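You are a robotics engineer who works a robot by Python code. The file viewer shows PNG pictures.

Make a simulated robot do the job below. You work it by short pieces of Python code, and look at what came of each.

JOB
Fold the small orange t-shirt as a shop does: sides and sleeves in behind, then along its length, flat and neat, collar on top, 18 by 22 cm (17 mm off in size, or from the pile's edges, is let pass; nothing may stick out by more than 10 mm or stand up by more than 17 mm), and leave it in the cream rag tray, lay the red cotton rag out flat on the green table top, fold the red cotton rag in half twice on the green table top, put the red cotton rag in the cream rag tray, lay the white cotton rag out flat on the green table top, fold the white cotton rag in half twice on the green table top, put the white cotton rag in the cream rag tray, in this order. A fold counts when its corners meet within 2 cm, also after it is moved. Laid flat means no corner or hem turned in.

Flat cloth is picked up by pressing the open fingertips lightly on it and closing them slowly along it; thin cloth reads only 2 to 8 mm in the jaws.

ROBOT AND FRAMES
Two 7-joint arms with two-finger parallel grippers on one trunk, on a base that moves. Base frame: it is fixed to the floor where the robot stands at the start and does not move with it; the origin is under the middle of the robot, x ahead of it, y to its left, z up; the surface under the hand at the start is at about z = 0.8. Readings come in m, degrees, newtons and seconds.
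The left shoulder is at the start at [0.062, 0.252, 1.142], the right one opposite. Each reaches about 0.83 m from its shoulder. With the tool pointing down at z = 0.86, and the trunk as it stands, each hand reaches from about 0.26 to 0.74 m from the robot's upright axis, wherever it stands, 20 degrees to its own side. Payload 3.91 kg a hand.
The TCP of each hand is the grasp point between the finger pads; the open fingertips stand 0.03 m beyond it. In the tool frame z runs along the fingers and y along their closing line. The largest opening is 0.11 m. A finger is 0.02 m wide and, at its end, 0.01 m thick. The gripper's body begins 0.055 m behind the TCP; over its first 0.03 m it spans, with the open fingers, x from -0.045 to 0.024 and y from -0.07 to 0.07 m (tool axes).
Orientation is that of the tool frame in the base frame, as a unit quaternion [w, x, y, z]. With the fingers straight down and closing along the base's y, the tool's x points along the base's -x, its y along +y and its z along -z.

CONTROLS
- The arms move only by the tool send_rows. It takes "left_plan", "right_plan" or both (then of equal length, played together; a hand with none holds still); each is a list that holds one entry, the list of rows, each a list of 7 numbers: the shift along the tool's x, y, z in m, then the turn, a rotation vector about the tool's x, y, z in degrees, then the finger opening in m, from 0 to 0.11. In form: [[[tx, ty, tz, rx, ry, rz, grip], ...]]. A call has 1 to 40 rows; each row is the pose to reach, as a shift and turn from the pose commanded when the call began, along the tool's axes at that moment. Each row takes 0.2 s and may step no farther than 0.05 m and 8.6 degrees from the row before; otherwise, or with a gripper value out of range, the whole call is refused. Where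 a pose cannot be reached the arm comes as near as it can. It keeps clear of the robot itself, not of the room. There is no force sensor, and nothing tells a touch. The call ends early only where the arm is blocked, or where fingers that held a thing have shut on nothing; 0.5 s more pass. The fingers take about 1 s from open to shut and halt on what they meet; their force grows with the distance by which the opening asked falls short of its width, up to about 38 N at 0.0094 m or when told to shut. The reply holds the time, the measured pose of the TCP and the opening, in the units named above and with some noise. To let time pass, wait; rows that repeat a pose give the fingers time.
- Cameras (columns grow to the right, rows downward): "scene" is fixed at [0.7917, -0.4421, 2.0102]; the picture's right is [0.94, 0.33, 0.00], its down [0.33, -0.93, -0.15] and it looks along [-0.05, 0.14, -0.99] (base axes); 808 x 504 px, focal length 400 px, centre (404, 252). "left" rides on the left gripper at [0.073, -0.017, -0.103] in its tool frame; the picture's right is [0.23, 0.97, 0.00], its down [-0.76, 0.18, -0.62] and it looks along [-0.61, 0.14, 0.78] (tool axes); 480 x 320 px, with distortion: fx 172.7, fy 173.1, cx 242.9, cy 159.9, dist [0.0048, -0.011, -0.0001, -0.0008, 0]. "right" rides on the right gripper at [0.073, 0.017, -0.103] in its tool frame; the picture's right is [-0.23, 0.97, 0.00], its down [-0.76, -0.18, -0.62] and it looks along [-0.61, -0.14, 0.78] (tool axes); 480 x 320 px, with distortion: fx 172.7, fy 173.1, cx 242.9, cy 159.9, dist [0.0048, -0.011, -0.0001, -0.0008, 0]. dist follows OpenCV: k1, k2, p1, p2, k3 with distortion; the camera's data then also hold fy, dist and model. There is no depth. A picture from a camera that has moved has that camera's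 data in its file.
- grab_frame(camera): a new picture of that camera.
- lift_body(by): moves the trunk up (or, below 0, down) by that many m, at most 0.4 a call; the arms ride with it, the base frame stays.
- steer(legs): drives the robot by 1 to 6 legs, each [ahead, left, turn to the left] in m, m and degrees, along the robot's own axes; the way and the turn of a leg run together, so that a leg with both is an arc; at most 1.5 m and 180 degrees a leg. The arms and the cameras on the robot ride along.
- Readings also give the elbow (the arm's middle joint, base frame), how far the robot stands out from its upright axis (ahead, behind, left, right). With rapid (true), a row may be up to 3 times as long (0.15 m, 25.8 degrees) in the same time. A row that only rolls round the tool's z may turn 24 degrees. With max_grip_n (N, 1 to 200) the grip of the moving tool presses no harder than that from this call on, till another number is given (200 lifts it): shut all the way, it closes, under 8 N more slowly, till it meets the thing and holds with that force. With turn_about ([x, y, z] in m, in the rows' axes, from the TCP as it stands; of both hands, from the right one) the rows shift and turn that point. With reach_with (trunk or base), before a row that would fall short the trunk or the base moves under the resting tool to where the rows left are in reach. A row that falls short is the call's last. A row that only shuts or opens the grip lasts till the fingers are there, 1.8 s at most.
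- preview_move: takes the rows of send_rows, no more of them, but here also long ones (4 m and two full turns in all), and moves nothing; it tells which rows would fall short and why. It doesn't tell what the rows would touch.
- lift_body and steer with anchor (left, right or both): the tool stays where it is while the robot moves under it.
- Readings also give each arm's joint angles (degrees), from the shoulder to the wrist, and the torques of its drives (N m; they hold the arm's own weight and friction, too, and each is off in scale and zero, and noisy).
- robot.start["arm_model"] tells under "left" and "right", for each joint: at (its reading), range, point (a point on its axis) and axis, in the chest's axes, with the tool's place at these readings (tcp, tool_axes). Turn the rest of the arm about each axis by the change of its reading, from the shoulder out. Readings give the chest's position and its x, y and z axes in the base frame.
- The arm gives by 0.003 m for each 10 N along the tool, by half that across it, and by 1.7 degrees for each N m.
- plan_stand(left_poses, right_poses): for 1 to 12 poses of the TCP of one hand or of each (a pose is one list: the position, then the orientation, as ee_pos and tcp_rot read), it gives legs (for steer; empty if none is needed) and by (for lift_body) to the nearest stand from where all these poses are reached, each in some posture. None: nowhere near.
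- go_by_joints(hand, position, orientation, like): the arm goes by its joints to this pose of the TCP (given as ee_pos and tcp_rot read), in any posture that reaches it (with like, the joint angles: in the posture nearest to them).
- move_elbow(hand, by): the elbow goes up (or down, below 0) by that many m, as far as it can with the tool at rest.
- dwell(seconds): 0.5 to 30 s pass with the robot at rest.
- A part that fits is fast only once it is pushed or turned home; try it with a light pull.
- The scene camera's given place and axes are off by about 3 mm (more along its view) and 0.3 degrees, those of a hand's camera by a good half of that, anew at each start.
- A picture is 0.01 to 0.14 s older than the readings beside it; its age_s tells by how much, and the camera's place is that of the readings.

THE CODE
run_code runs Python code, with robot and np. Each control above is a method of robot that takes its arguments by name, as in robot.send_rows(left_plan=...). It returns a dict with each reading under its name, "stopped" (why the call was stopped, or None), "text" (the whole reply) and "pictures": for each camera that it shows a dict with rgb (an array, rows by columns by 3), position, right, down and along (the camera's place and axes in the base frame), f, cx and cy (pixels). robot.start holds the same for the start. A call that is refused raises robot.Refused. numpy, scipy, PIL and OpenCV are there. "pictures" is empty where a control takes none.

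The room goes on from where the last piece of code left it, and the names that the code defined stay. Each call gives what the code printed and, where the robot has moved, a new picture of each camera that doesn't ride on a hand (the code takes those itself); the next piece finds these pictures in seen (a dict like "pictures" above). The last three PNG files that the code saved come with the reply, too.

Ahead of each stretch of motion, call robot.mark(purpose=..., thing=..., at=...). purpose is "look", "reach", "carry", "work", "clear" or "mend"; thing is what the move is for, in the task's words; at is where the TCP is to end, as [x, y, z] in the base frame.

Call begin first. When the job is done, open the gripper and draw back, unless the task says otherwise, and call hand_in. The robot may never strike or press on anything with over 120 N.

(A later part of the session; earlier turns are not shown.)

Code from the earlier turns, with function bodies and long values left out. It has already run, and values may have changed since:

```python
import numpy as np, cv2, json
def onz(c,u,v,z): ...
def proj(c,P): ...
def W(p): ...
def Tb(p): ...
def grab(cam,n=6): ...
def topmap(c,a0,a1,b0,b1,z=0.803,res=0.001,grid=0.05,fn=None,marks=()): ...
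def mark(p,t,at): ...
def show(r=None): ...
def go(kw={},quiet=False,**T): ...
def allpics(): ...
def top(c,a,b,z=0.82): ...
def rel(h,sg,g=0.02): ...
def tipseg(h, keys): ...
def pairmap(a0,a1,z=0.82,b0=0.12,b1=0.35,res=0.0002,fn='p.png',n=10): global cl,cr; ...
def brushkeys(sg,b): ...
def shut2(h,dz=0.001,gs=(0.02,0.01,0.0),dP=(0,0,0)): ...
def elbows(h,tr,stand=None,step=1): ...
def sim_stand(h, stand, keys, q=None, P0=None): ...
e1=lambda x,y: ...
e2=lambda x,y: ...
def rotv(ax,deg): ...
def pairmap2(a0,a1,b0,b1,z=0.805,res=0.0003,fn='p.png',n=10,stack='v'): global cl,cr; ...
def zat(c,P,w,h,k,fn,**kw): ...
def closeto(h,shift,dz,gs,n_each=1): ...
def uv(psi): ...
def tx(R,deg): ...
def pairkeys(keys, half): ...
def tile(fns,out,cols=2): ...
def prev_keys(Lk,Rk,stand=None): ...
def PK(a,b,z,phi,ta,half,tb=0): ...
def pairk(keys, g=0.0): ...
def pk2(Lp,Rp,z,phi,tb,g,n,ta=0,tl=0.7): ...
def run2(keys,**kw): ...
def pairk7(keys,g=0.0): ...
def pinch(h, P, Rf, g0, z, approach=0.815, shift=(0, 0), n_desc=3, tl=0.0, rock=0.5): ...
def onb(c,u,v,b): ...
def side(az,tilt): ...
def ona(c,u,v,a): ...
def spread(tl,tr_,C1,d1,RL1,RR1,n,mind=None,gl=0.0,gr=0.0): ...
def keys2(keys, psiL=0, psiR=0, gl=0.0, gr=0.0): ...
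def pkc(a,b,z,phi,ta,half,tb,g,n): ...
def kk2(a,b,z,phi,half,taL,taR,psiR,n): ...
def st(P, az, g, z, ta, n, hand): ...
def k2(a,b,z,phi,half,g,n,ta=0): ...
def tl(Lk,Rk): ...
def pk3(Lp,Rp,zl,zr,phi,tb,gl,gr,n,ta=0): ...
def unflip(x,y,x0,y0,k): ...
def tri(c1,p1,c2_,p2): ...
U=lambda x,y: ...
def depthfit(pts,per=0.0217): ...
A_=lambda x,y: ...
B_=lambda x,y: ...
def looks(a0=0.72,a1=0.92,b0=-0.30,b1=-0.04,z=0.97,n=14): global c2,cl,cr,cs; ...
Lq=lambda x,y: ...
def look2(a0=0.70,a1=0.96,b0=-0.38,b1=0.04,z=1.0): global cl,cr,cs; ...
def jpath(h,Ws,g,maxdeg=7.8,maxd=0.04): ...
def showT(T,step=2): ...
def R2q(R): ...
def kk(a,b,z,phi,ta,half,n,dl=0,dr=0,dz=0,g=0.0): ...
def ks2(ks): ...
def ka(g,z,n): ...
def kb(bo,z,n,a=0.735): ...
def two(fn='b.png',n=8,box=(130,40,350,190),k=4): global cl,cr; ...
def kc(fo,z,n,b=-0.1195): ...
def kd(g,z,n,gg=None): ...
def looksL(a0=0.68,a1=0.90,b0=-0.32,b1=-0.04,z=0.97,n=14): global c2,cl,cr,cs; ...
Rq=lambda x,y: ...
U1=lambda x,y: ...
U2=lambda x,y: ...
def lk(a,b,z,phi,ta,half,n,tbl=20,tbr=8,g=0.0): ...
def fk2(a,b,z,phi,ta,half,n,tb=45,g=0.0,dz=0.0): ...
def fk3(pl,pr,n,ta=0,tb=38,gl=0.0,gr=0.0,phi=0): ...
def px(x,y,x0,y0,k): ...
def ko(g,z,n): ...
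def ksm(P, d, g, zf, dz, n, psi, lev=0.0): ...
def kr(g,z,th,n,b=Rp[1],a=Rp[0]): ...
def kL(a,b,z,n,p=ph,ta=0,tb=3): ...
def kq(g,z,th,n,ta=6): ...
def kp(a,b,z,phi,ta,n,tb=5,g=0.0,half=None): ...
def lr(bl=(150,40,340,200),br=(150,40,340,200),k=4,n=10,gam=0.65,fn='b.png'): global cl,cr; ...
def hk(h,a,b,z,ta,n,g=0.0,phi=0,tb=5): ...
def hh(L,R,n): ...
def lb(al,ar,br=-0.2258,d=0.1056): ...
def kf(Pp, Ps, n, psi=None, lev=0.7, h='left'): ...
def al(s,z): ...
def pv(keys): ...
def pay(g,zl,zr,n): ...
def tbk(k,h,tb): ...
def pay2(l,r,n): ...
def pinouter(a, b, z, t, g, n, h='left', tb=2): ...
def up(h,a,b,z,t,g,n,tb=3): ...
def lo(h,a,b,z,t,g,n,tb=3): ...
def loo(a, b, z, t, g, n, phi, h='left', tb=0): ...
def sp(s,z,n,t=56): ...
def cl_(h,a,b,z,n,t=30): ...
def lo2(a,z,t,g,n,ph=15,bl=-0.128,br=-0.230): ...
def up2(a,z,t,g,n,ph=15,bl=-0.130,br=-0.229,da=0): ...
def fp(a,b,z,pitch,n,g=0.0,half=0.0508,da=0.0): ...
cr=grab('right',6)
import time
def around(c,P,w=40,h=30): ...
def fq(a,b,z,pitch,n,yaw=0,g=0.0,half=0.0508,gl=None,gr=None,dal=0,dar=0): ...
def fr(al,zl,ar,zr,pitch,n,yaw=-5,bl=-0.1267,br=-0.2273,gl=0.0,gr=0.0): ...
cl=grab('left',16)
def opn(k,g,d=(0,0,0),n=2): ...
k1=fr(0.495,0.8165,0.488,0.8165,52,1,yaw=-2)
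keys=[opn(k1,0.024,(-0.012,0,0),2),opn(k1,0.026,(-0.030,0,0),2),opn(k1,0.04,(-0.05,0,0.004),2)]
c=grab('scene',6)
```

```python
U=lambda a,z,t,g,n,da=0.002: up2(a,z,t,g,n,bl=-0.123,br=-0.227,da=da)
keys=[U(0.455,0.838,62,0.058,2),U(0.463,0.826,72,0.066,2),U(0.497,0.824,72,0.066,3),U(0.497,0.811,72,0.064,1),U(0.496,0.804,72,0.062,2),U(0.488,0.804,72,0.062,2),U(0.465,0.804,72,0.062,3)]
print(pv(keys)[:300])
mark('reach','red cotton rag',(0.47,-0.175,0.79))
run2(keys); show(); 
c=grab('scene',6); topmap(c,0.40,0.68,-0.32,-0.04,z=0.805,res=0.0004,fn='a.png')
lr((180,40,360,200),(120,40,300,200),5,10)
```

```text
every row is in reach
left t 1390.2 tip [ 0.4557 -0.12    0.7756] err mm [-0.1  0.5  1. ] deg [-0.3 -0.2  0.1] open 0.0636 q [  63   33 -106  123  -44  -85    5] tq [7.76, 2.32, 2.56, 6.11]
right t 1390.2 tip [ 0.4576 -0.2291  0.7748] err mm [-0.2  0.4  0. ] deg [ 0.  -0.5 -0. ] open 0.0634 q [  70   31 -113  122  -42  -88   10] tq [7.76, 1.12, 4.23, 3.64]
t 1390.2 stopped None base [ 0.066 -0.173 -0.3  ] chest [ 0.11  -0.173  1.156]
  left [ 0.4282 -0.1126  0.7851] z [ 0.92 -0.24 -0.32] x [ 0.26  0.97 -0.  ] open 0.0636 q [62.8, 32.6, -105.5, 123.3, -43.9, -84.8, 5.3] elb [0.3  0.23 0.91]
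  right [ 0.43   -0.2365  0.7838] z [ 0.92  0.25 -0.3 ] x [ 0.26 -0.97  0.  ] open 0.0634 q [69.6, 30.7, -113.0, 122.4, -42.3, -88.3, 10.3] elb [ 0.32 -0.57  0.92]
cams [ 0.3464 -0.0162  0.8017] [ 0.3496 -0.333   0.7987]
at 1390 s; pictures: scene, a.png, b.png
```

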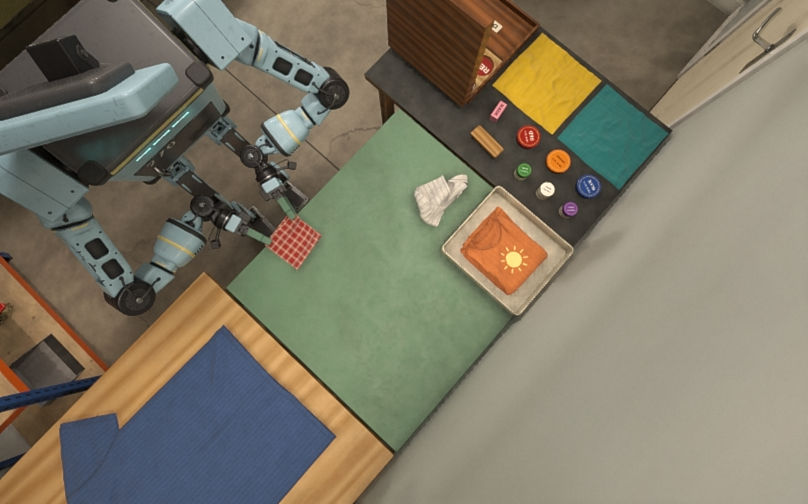

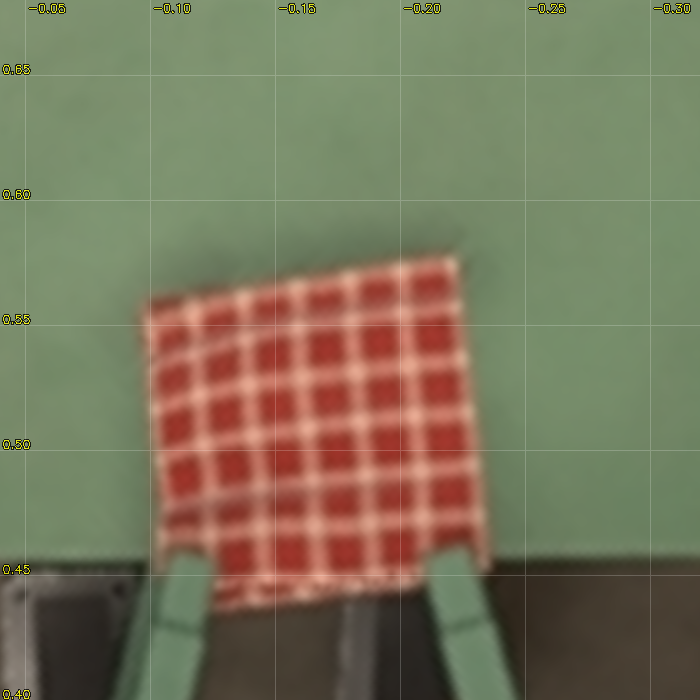

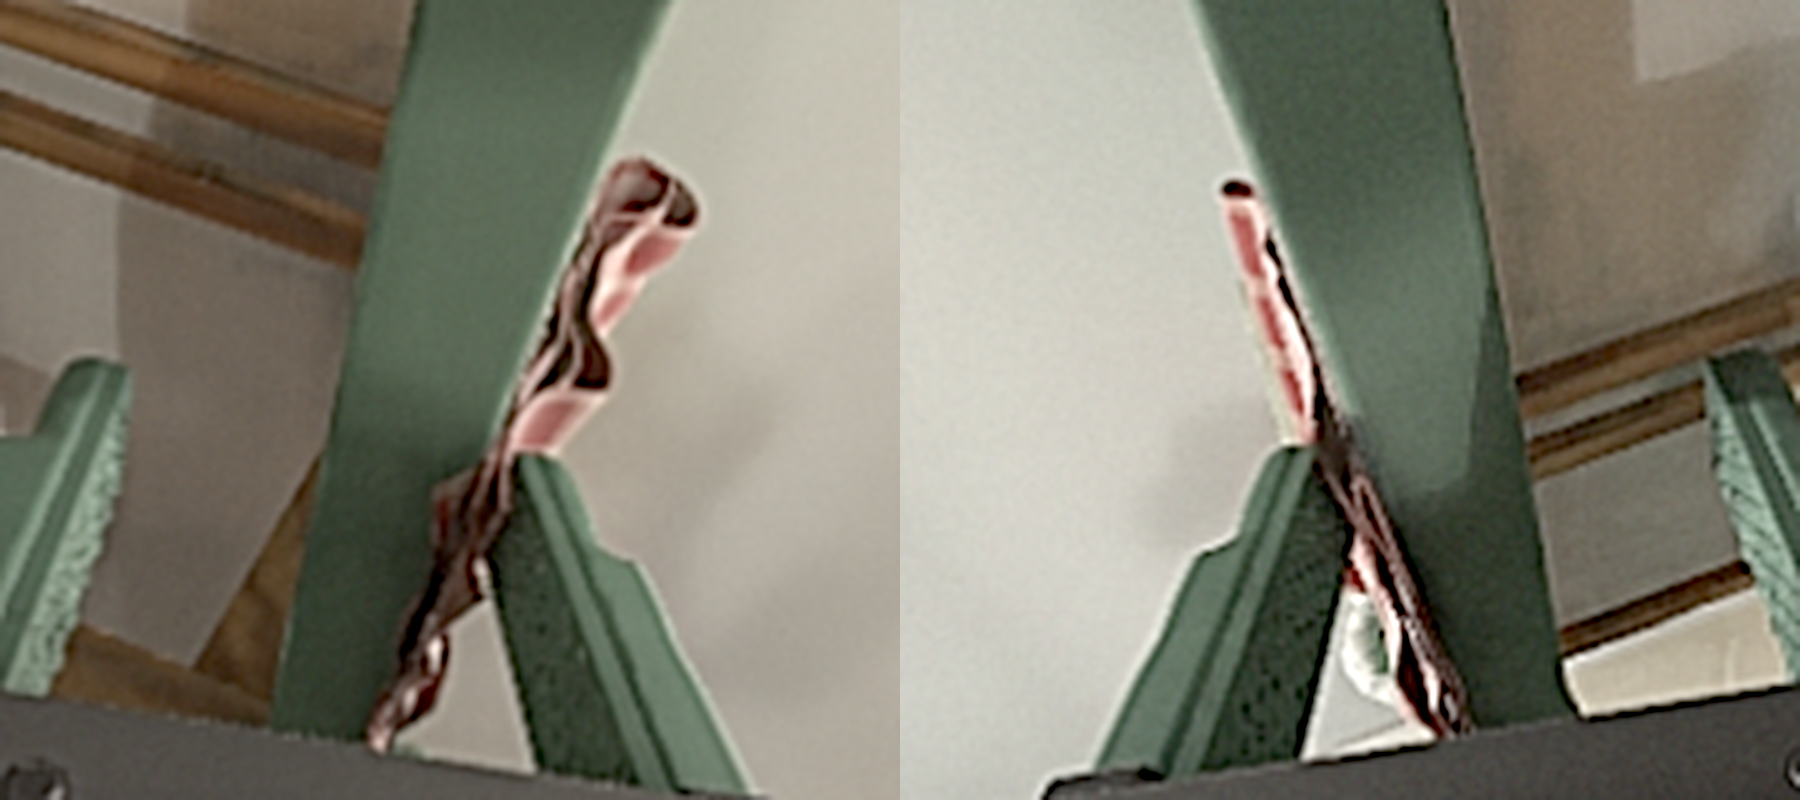

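```python
def U2(al,zl,ar,zr,g,n,t=72):
    return (up2(al,zl,t,g,n,bl=-0.123,br=-0.227)[0],up2(ar,zr,t,g,n,bl=-0.123,br=-0.227)[1])
keys=[U2(0.466,0.816,0.468,0.816,0.062,1),U2(0.477,0.818,0.488,0.818,0.062,2),U2(0.477,0.804,0.488,0.803,0.062,2),U2(0.476,0.804,0.486,0.803,0.062,1),U2(0.464,0.804,0.464,0.803,0.062,3)]
run2(keys); show(); 
c=grab('scene',6); topmap(c,0.40,0.68,-0.32,-0.04,z=0.805,res=0.0004,fn='a.png')
lr((180,40,360,200),(120,40,300,200),5,10)
```

```text
left t 1392.5 tip [ 0.4551 -0.1198  0.7757] err mm [0.3 0.6 1.1] deg [-0.1 -0.2  0.1] open 0.0636 q [  63   33 -106  124  -44  -85    5] tq [7.46, 1.42, 2.45, 5.99]
right t 1392.5 tip [ 0.4554 -0.2293  0.7732] err mm [ 0.6  0.2 -0.6] deg [ 0.  -0.5 -0. ] open 0.0634 q [  69   31 -113  122  -43  -88   10] tq [7.07, 1.04, 3.92, 4.26]
t 1392.5 stopped None base [ 0.066 -0.173 -0.3  ] chest [ 0.11  -0.173  1.156]
  left [ 0.4276 -0.1125  0.7852] z [ 0.92 -0.24 -0.32] x [ 0.26  0.97 -0.  ] open 0.0636 q [62.8, 32.6, -105.6, 123.5, -44.0, -85.0, 5.1] elb [0.3  0.23 0.91]
  right [ 0.4277 -0.2367  0.7822] z [ 0.92  0.25 -0.3 ] x [ 0.26 -0.97  0.  ] open 0.0634 q [69.1, 30.8, -113.0, 122.5, -42.8, -88.4, 10.1] elb [ 0.32 -0.57  0.92]
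cams [ 0.3457 -0.0162  0.8015] [ 0.3471 -0.3331  0.7972]
at 1392 s; pictures: scene, a.png, b.png
```

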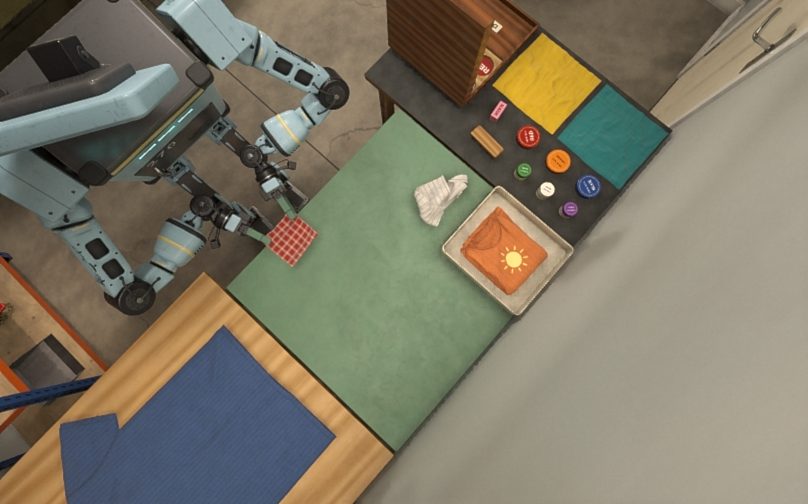

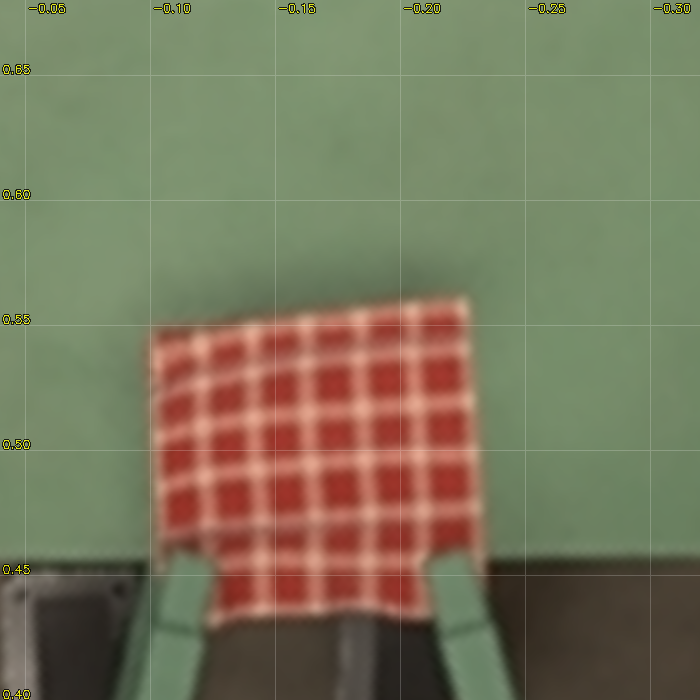

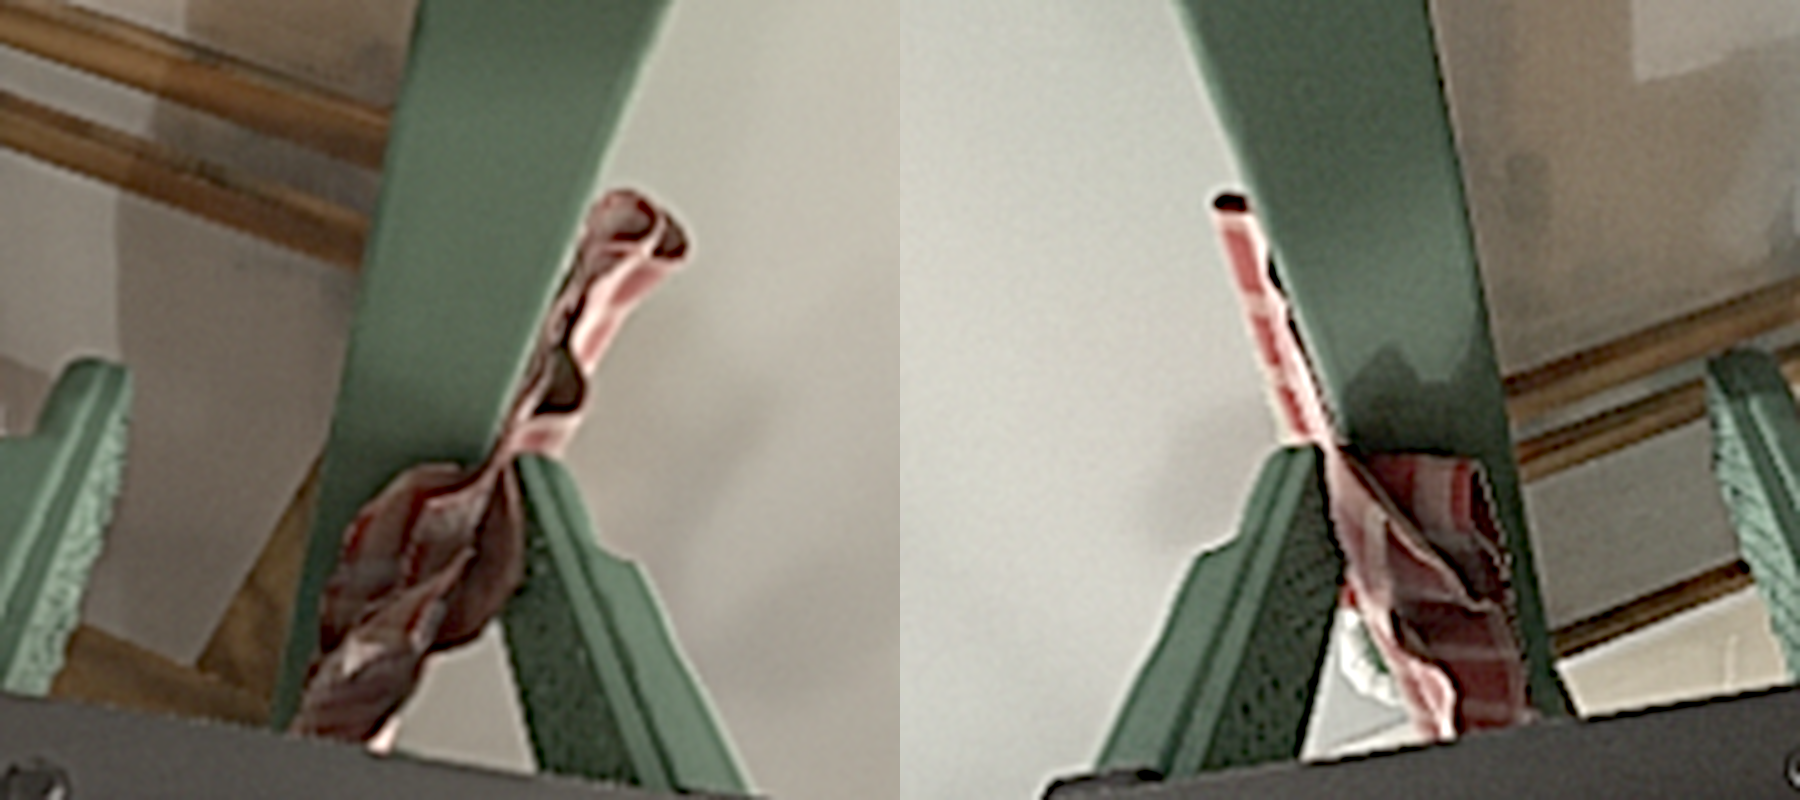

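```python
lr((230,120,300,195),(195,120,265,195),11,20,gam=0.45)
for P in [(0.4577,-0.11,0.801),(0.4577,-0.11,0.777),(0.44,-0.11,0.80),(0.44,-0.11,0.785),(0.43,-0.11,0.80)]:
    print(P,((proj(cl,W(np.array(P)))-[230,120])*11).round())
for P in [(0.4577,-0.238,0.801),(0.4577,-0.238,0.777),(0.44,-0.238,0.80),(0.44,-0.238,0.785),(0.43,-0.238,0.80)]:
    print(P,((proj(cr,W(np.array(P)))-[195,120])*11+[770,0]).round())
```

```text
cams [ 0.3457 -0.0162  0.8015] [ 0.3471 -0.3331  0.7972]
(0.4577, -0.11, 0.801) [493. 119.]
(0.4577, -0.11, 0.777) [195.   8.]
(0.44, -0.11, 0.8) [416. 270.]
(0.44, -0.11, 0.785) [215. 193.]
(0.43, -0.11, 0.8) [375. 370.]
(0.4577, -0.238, 0.801) [918. 153.]
(0.4577, -0.238, 0.777) [1219.   45.]
(0.44, -0.238, 0.8) [990. 309.]
(0.44, -0.238, 0.785) [1193.  234.]
(0.43, -0.238, 0.8) [1027.  413.]
at 1392 s; pictures: b.png
```

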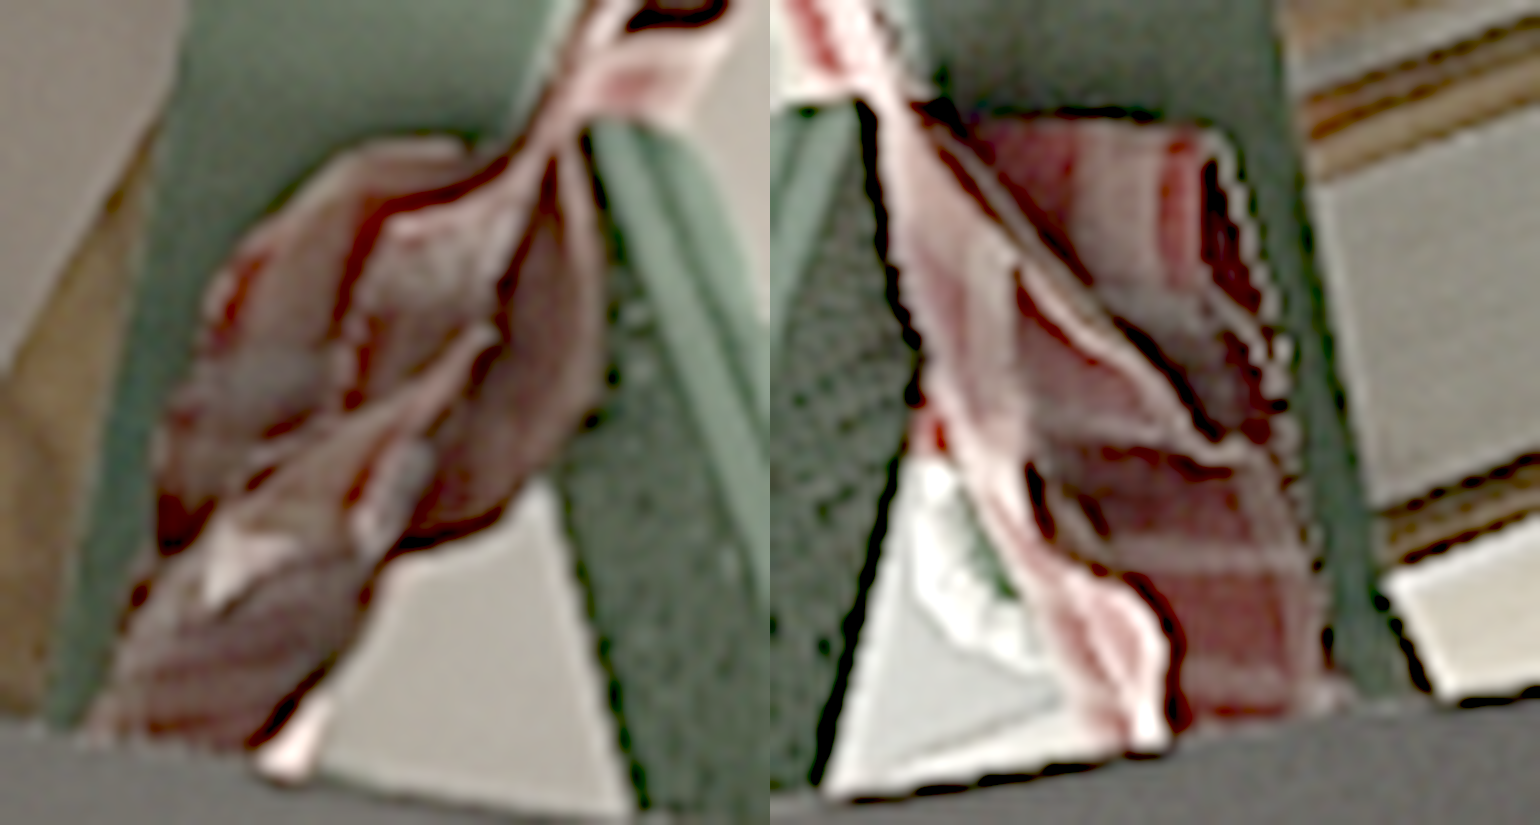

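```python
Lo=lambda a,z,t,g,n: lo2(a,z,t,g,n,bl=-0.122,br=-0.230)
keys=[Lo(0.452,0.757,74,0.062,1),Lo(0.468,0.763,75,0.060,2),Lo(0.468,0.773,75,0.052,2),Lo(0.4535,0.7755,75,0.05,3),Lo(0.452,0.788,75,0.04,3)]
print(pv(keys)[:300])
run2(keys); show(); 
lr((190,110,320,200),(160,110,290,200),7,12,gam=0.5)
```

```text
every row is in reach
left t 1395.9 tip [ 0.4566 -0.1224  0.8074] err mm [-0.3  0.9  0.3] deg [0.3 0.4 0. ] open 0.0401 q [  64   33 -105  128  -45  -88    2] tq [9.34, 2.05, 3.85, 6.79]
right t 1395.9 tip [ 0.4636 -0.229   0.7936] err mm [  6.9  -0.5 -13. ] deg [0.3 1.6 0.3] open 0.0442 q [  72   31 -113  125  -42  -89   10] tq [12.74, -3.6, 9.28, 12.11]
t 1395.9 stopped None base [ 0.066 -0.173 -0.3  ] chest [ 0.113 -0.173  1.155]
  left [ 0.4288 -0.115   0.8157] z [ 0.93 -0.25 -0.28] x [0.26 0.97 0.  ] open 0.0401 q [64.1, 32.6, -105.1, 127.7, -44.9, -87.8, 2.0] elb [0.31 0.23 0.91]
  right [ 0.4359 -0.2367  0.8021] z [ 0.92  0.26 -0.28] x [ 0.26 -0.96 -0.01] open 0.0442 q [71.6, 31.4, -113.0, 125.3, -42.0, -89.1, 9.7] elb [ 0.33 -0.58  0.93]
cams [ 0.3466 -0.0184  0.8281] [ 0.3558 -0.3338  0.8141]
at 1396 s; pictures: scene, b.png
```

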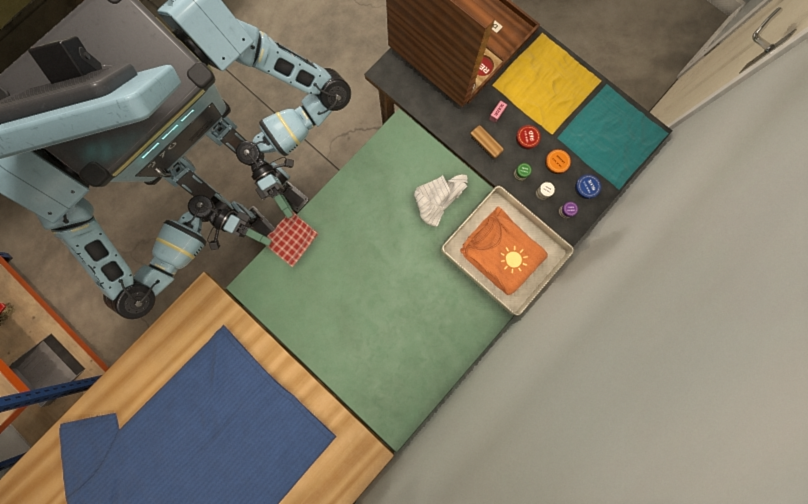

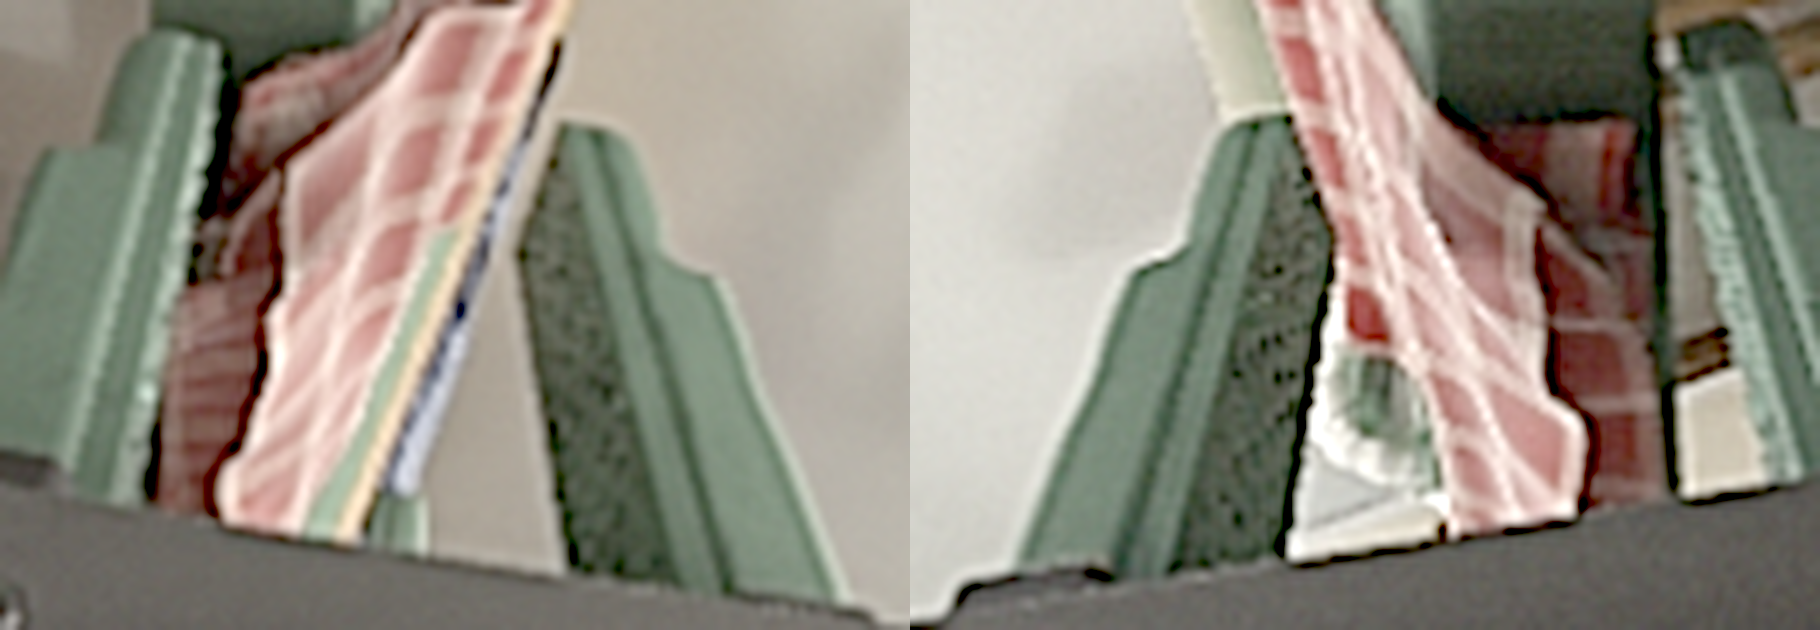

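```python
mark('mend','red cotton rag',(0.43,-0.236,0.80))
ks=[Lo(0.453,0.771,75,0.044,2)[1],Lo(0.4485,0.771,75,0.044,2)[1],Lo(0.4485,0.780,75,0.042,2)[1]]
go(right=tipseg('right',ks)); show()
lr((190,110,320,200),(160,110,290,200),7,12,gam=0.5)
```

```text
right t 1397.4 tip [ 0.4537 -0.2281  0.7999] err mm [-0.1  0.4 -0.3] deg [0.1 0.  0.1] open 0.0422 q [  70   31 -113  126  -44  -91    8] tq [7.63, 0.3, 4.23, 4.24]
t 1397.4 stopped None base [ 0.066 -0.173 -0.3  ] chest [ 0.11  -0.173  1.156]
  left [ 0.4268 -0.1151  0.8162] z [ 0.93 -0.25 -0.28] x [0.26 0.97 0.  ] open 0.0401 q [64.0, 32.6, -105.1, 127.6, -44.9, -87.7, 2.1] elb [0.31 0.23 0.91]
  right [ 0.4257 -0.2357  0.8077] z [ 0.93  0.25 -0.26] x [ 0.26 -0.97 -0.  ] open 0.0422 q [70.2, 31.1, -113.1, 126.0, -44.5, -90.6, 8.5] elb [ 0.33 -0.58  0.92]
cams [ 0.3445 -0.0186  0.8284] [ 0.3449 -0.3328  0.8175]
at 1397 s; pictures: scene, b.png
```

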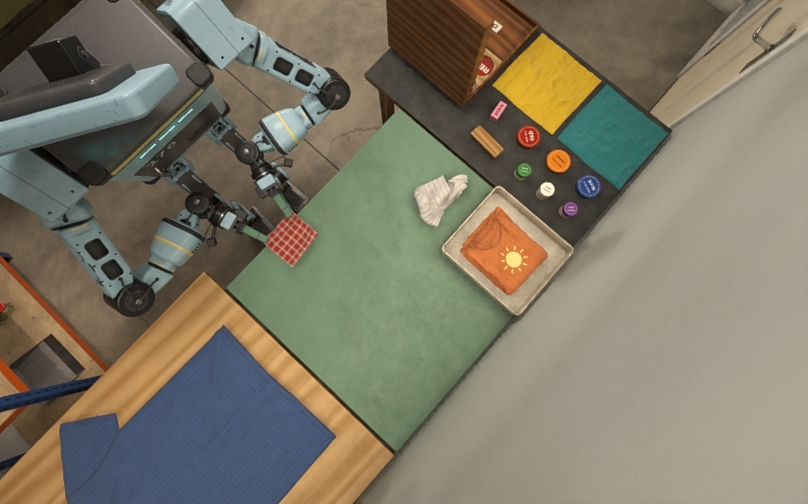

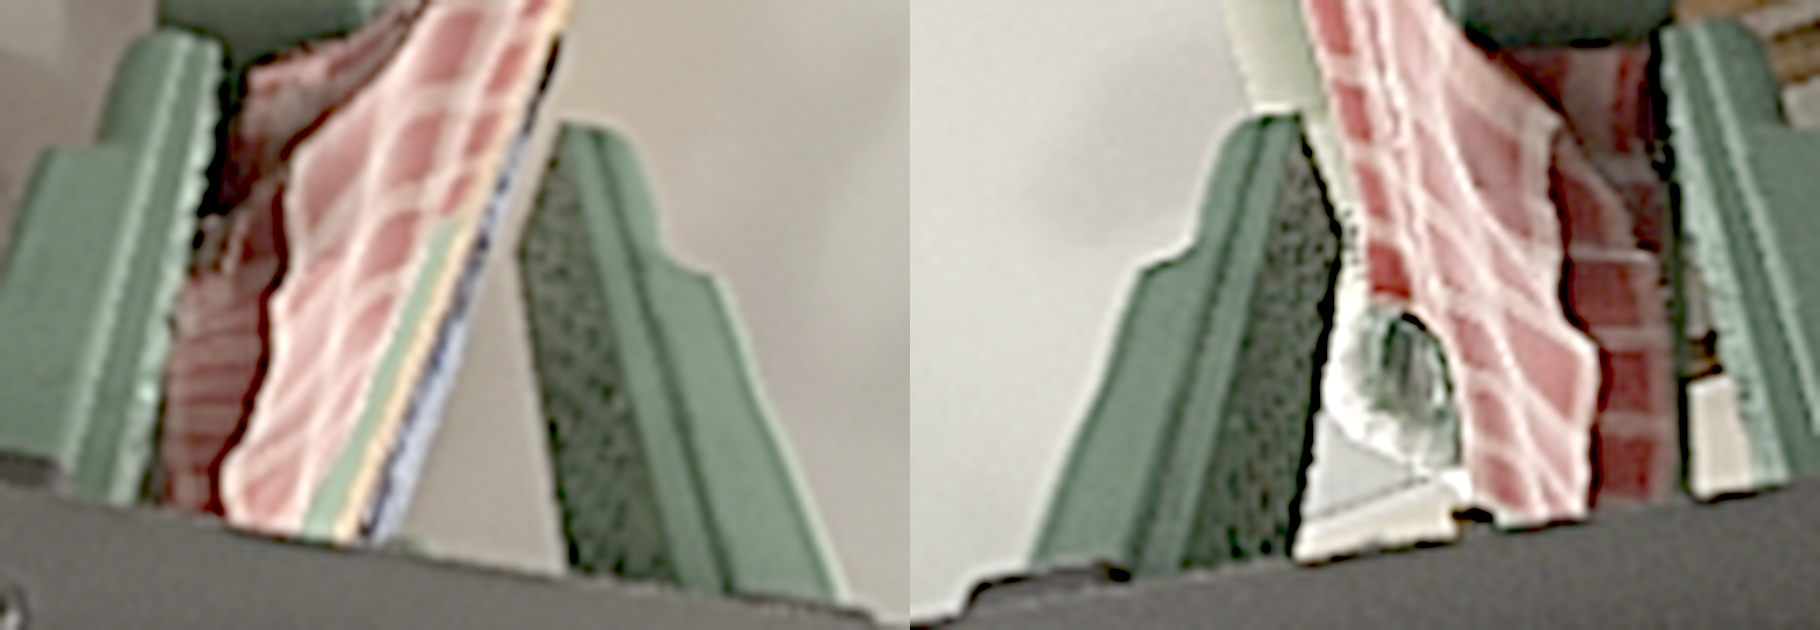

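```python
mark('reach','red cotton rag',(0.425,-0.236,0.815))
ks=[Lo(0.450,0.783,75,0.042,1)[1],Lo(0.449,0.789,75,0.040,3)[1]]
go(right=tipseg('right',ks)); show()
lr((190,110,320,200),(160,110,290,200),7,16,gam=0.4)
```

```text
right t 1398.8 tip [ 0.4542 -0.2286  0.8081] err mm [ 0.2 -0.  -0.2] deg [0.1 0.  0.1] open 0.0391 q [  71   31 -112  127  -44  -91    7] tq [6.98, 0.09, 4.16, 3.88]
t 1398.8 stopped None base [ 0.066 -0.173 -0.3  ] chest [ 0.11  -0.173  1.156]
  left [ 0.4268 -0.115   0.8163] z [ 0.93 -0.25 -0.28] x [0.26 0.97 0.  ] open 0.0401 q [64.0, 32.6, -105.1, 127.6, -44.9, -87.8, 2.1] elb [0.31 0.23 0.91]
  right [ 0.4262 -0.2362  0.8159] z [ 0.93  0.25 -0.26] x [ 0.26 -0.97 -0.  ] open 0.0391 q [70.6, 31.4, -112.5, 127.4, -43.9, -91.0, 7.4] elb [ 0.33 -0.58  0.93]
cams [ 0.3446 -0.0185  0.8285] [ 0.3454 -0.3334  0.8257]
at 1399 s; pictures: scene, b.png
```

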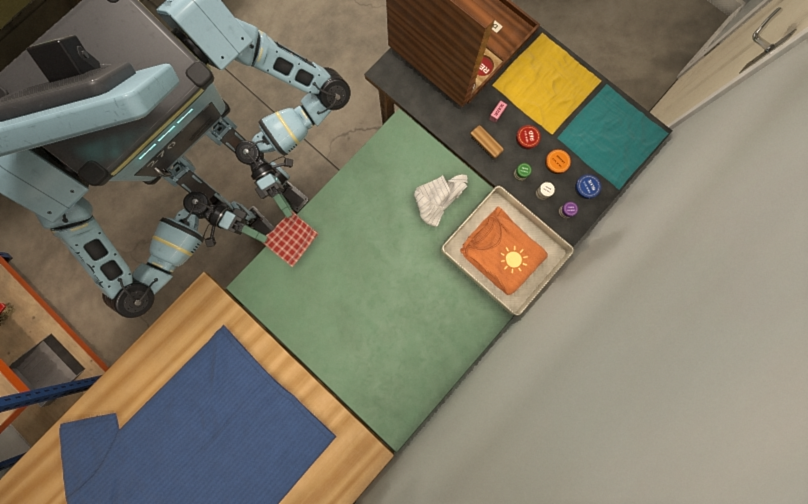

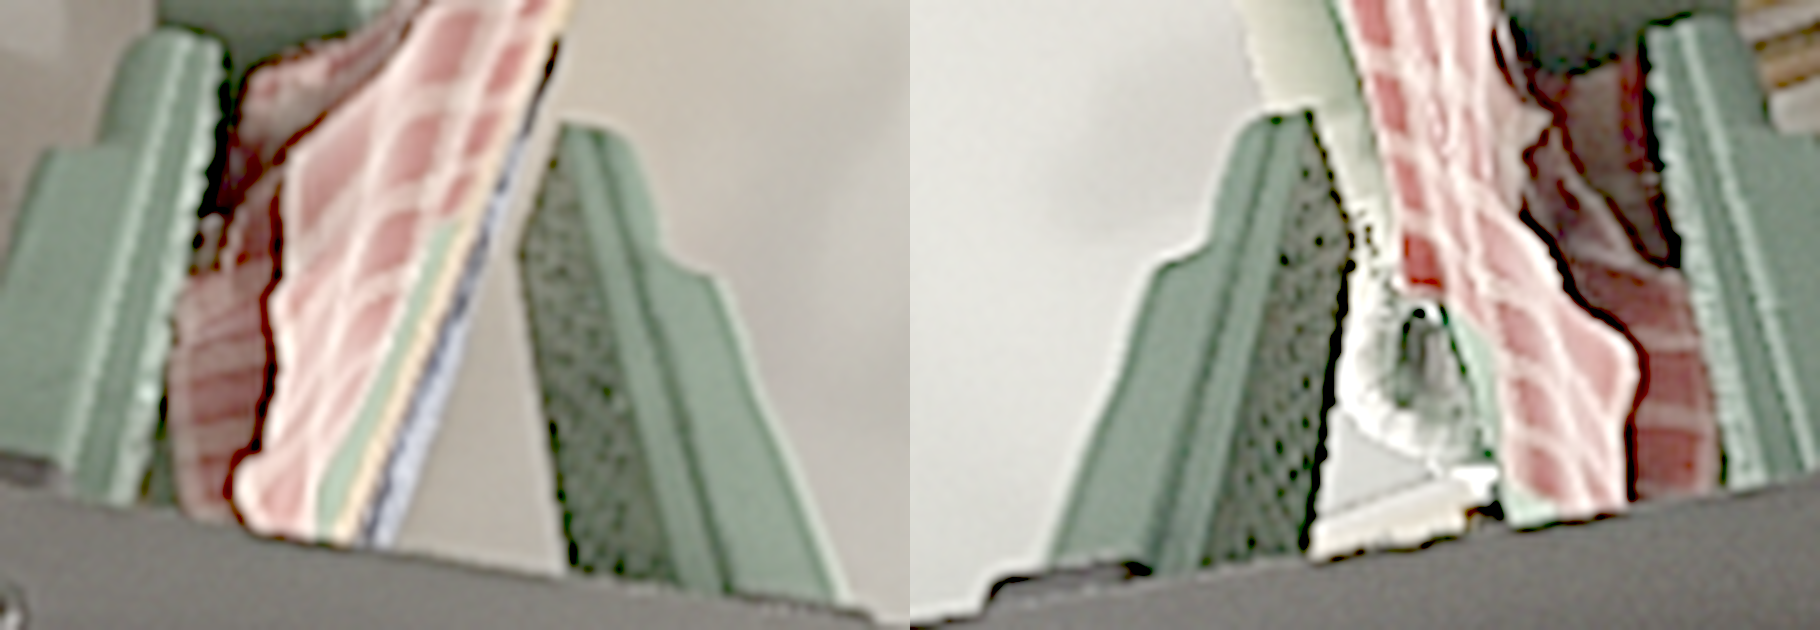

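```python
lr((205,105,255,175),(230,105,280,175),14,30,gam=0.35)
for nm,c_,x0,off,b in (('L',cl,205,0,-0.112),('R',cr,230,700,-0.238)):
    for P in [(0.4577,b,0.801),(0.45,b,0.789),(0.44,b,0.792),(0.43,b,0.794),(0.44,b,0.802),(0.43,b,0.802)]:
        print(nm,P,((proj(c_,W(np.array(P)))-[x0,105])*14+[off,0]).round())
```

```text
cams [ 0.3446 -0.0185  0.8285] [ 0.3454 -0.3334  0.8257]
L (0.4577, -0.112, 0.801) [468. 162.]
L (0.45, -0.112, 0.789) [231. 172.]
L (0.44, -0.112, 0.792) [211. 294.]
L (0.43, -0.112, 0.794) [171. 421.]
L (0.44, -0.112, 0.802) [378. 353.]
L (0.43, -0.112, 0.802) [311. 471.]
R (0.4577, -0.238, 0.801) [943. 194.]
R (0.45, -0.238, 0.789) [1178.  207.]
R (0.44, -0.238, 0.792) [1196.  330.]
R (0.43, -0.238, 0.794) [1233.  460.]
R (0.44, -0.238, 0.802) [1028.  389.]
R (0.43, -0.238, 0.802) [1093.  509.]
at 1399 s; pictures: b.png
```

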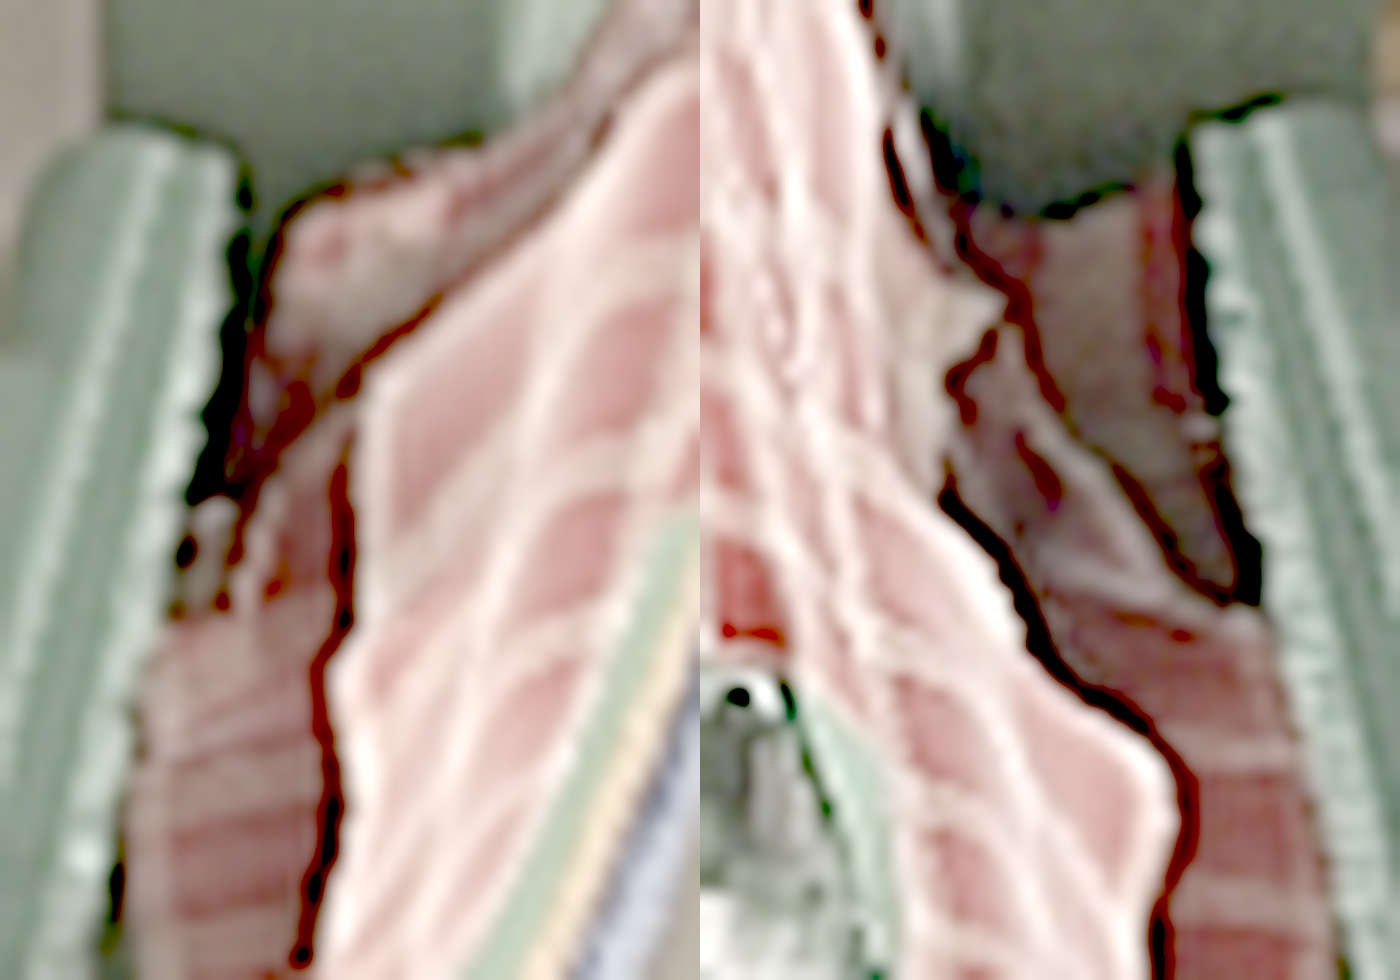

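```python
def L2(al,zl,ar,zr,g,n,t=75):
    return (lo2(al,zl,t,g,n,bl=-0.122,br=-0.230)[0],lo2(ar,zr,t,g,n,bl=-0.122,br=-0.230)[1])
keys=[L2(0.450,0.793,0.444,0.793,0.040,2,77),L2(0.446,0.799,0.438,0.799,0.040,3,80)]
print(pv(keys)[:200])
run2(keys); show()
lr((200,95,270,185),(210,95,280,185),10,20,gam=0.4)
```

```text
every row is in reach
left t 1400.9 tip [ 0.4489 -0.122   0.819 ] err mm [-0.5  0.8  0.3] deg [0.1 0.1 0.1] open 0.0401 q [  64   32 -108  127  -52  -89    4] tq [9.09, 1.86, 3.85, 6.52]
right t 1400.9 tip [ 0.4419 -0.2293  0.8186] err mm [ 0.5 -0.3 -0.1] deg [-0.   0.   0.2] open 0.0391 q [  70   31 -115  127  -51  -94    8] tq [6.99, 0.58, 4.1, 4.23]
t 1400.9 stopped None base [ 0.066 -0.173 -0.3  ] chest [ 0.109 -0.173  1.157]
  left [ 0.4204 -0.1144  0.8246] z [ 0.95 -0.25 -0.19] x [0.26 0.97 0.  ] open 0.0401 q [63.7, 32.4, -107.5, 126.9, -51.8, -89.1, 3.9] elb [0.3  0.23 0.91]
  right [ 0.4133 -0.237   0.8238] z [ 0.95  0.26 -0.17] x [ 0.26 -0.97  0.  ] open 0.0391 q [69.6, 30.7, -115.4, 127.0, -51.1, -93.9, 8.3] elb [ 0.32 -0.57  0.92]
cams [ 0.3374 -0.0175  0.8276] [ 0.332  -0.3338  0.8246]
at 1401 s; pictures: scene, b.png
```

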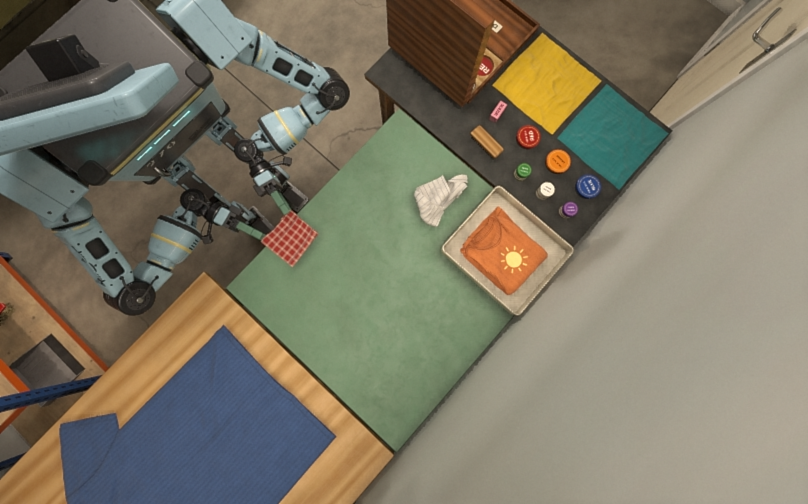

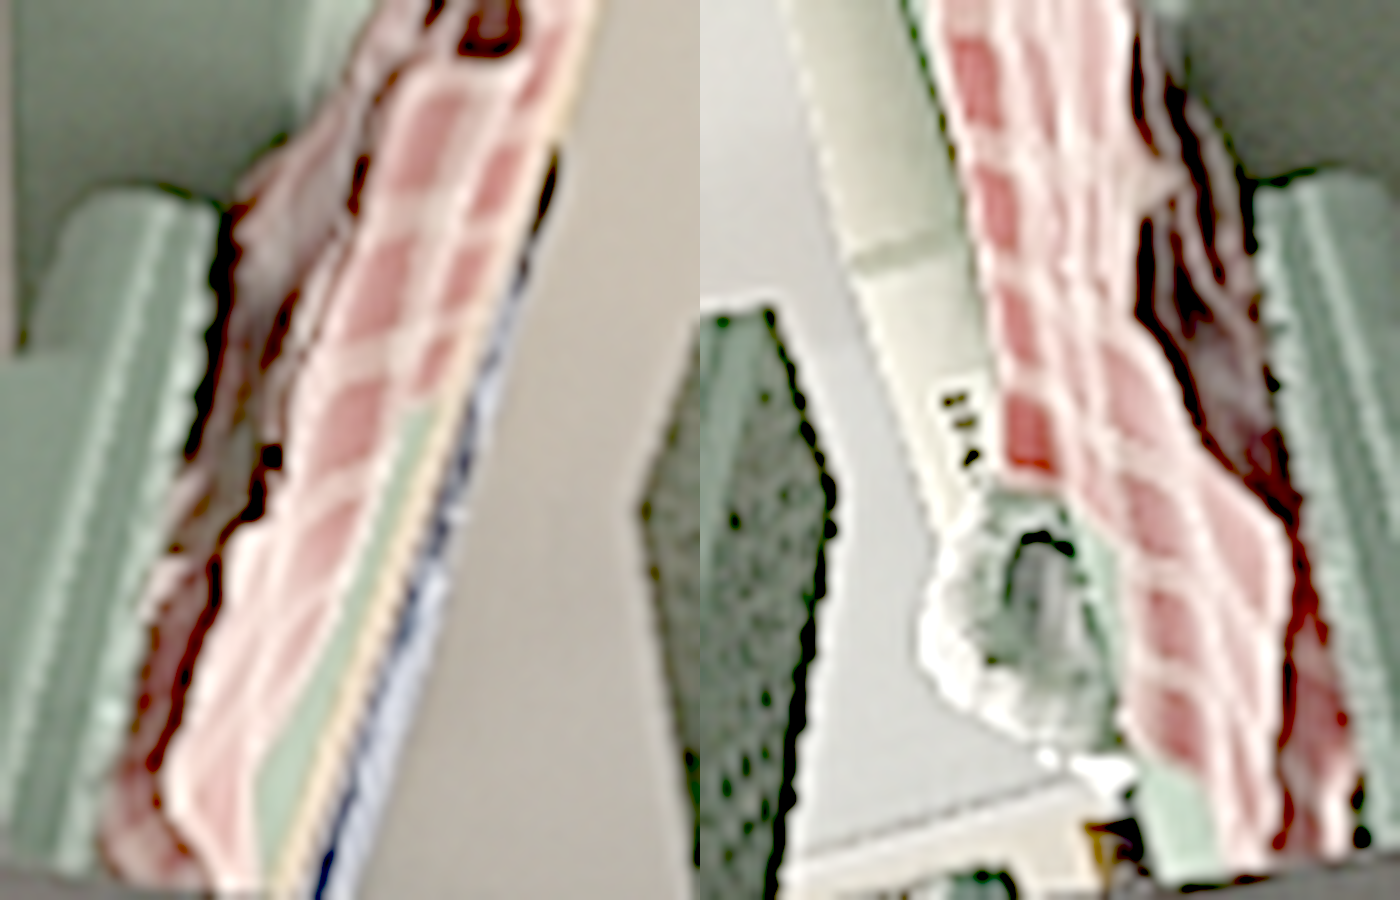

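```python
keys=[L2(0.446,0.804,0.438,0.804,0.040,2,80),L2(0.451,0.806,0.447,0.806,0.040,3,80),L2(0.452,0.8125,0.449,0.8125,0.038,2,80),L2(0.461,0.8125,0.456,0.8125,0.036,3,80)]
run2(keys); show()
c=grab('scene',6); topmap(c,0.40,0.60,-0.27,-0.07,z=0.812,res=0.0003,fn='a.png')
lr((200,85,290,185),(190,85,280,185),9,20,gam=0.45)
```

```text
left t 1403.2 tip [ 0.4627 -0.1219  0.8311] err mm [-1.3  0.9  0.9] deg [ 0.1  0.1 -0. ] open 0.037 q [  65   33 -105  128  -49  -88    3] tq [10.88, 2.2, 5.09, 5.68]
right t 1403.2 tip [ 0.4589 -0.2289  0.8302] err mm [-0.1  0.2 -0. ] deg [-0.   0.   0.2] open 0.0362 q [  71   32 -113  128  -48  -92    8] tq [7.43, 1.17, 4.53, 3.91]
t 1403.2 stopped None base [ 0.066 -0.173 -0.3  ] chest [ 0.109 -0.173  1.157]
  left [ 0.4343 -0.1143  0.8367] z [ 0.95 -0.25 -0.19] x [0.26 0.97 0.  ] open 0.037 q [65.1, 32.9, -105.4, 127.9, -49.1, -87.9, 2.7] elb [0.31 0.23 0.91]
  right [ 0.4303 -0.2366  0.8354] z [ 0.95  0.26 -0.17] x [ 0.26 -0.97  0.  ] open 0.0362 q [71.4, 31.5, -113.1, 127.8, -48.4, -92.1, 7.5] elb [ 0.33 -0.58  0.93]
cams [ 0.3513 -0.0177  0.8395] [ 0.3492 -0.3336  0.8361]
at 1403 s; pictures: scene, a.png, b.png
```

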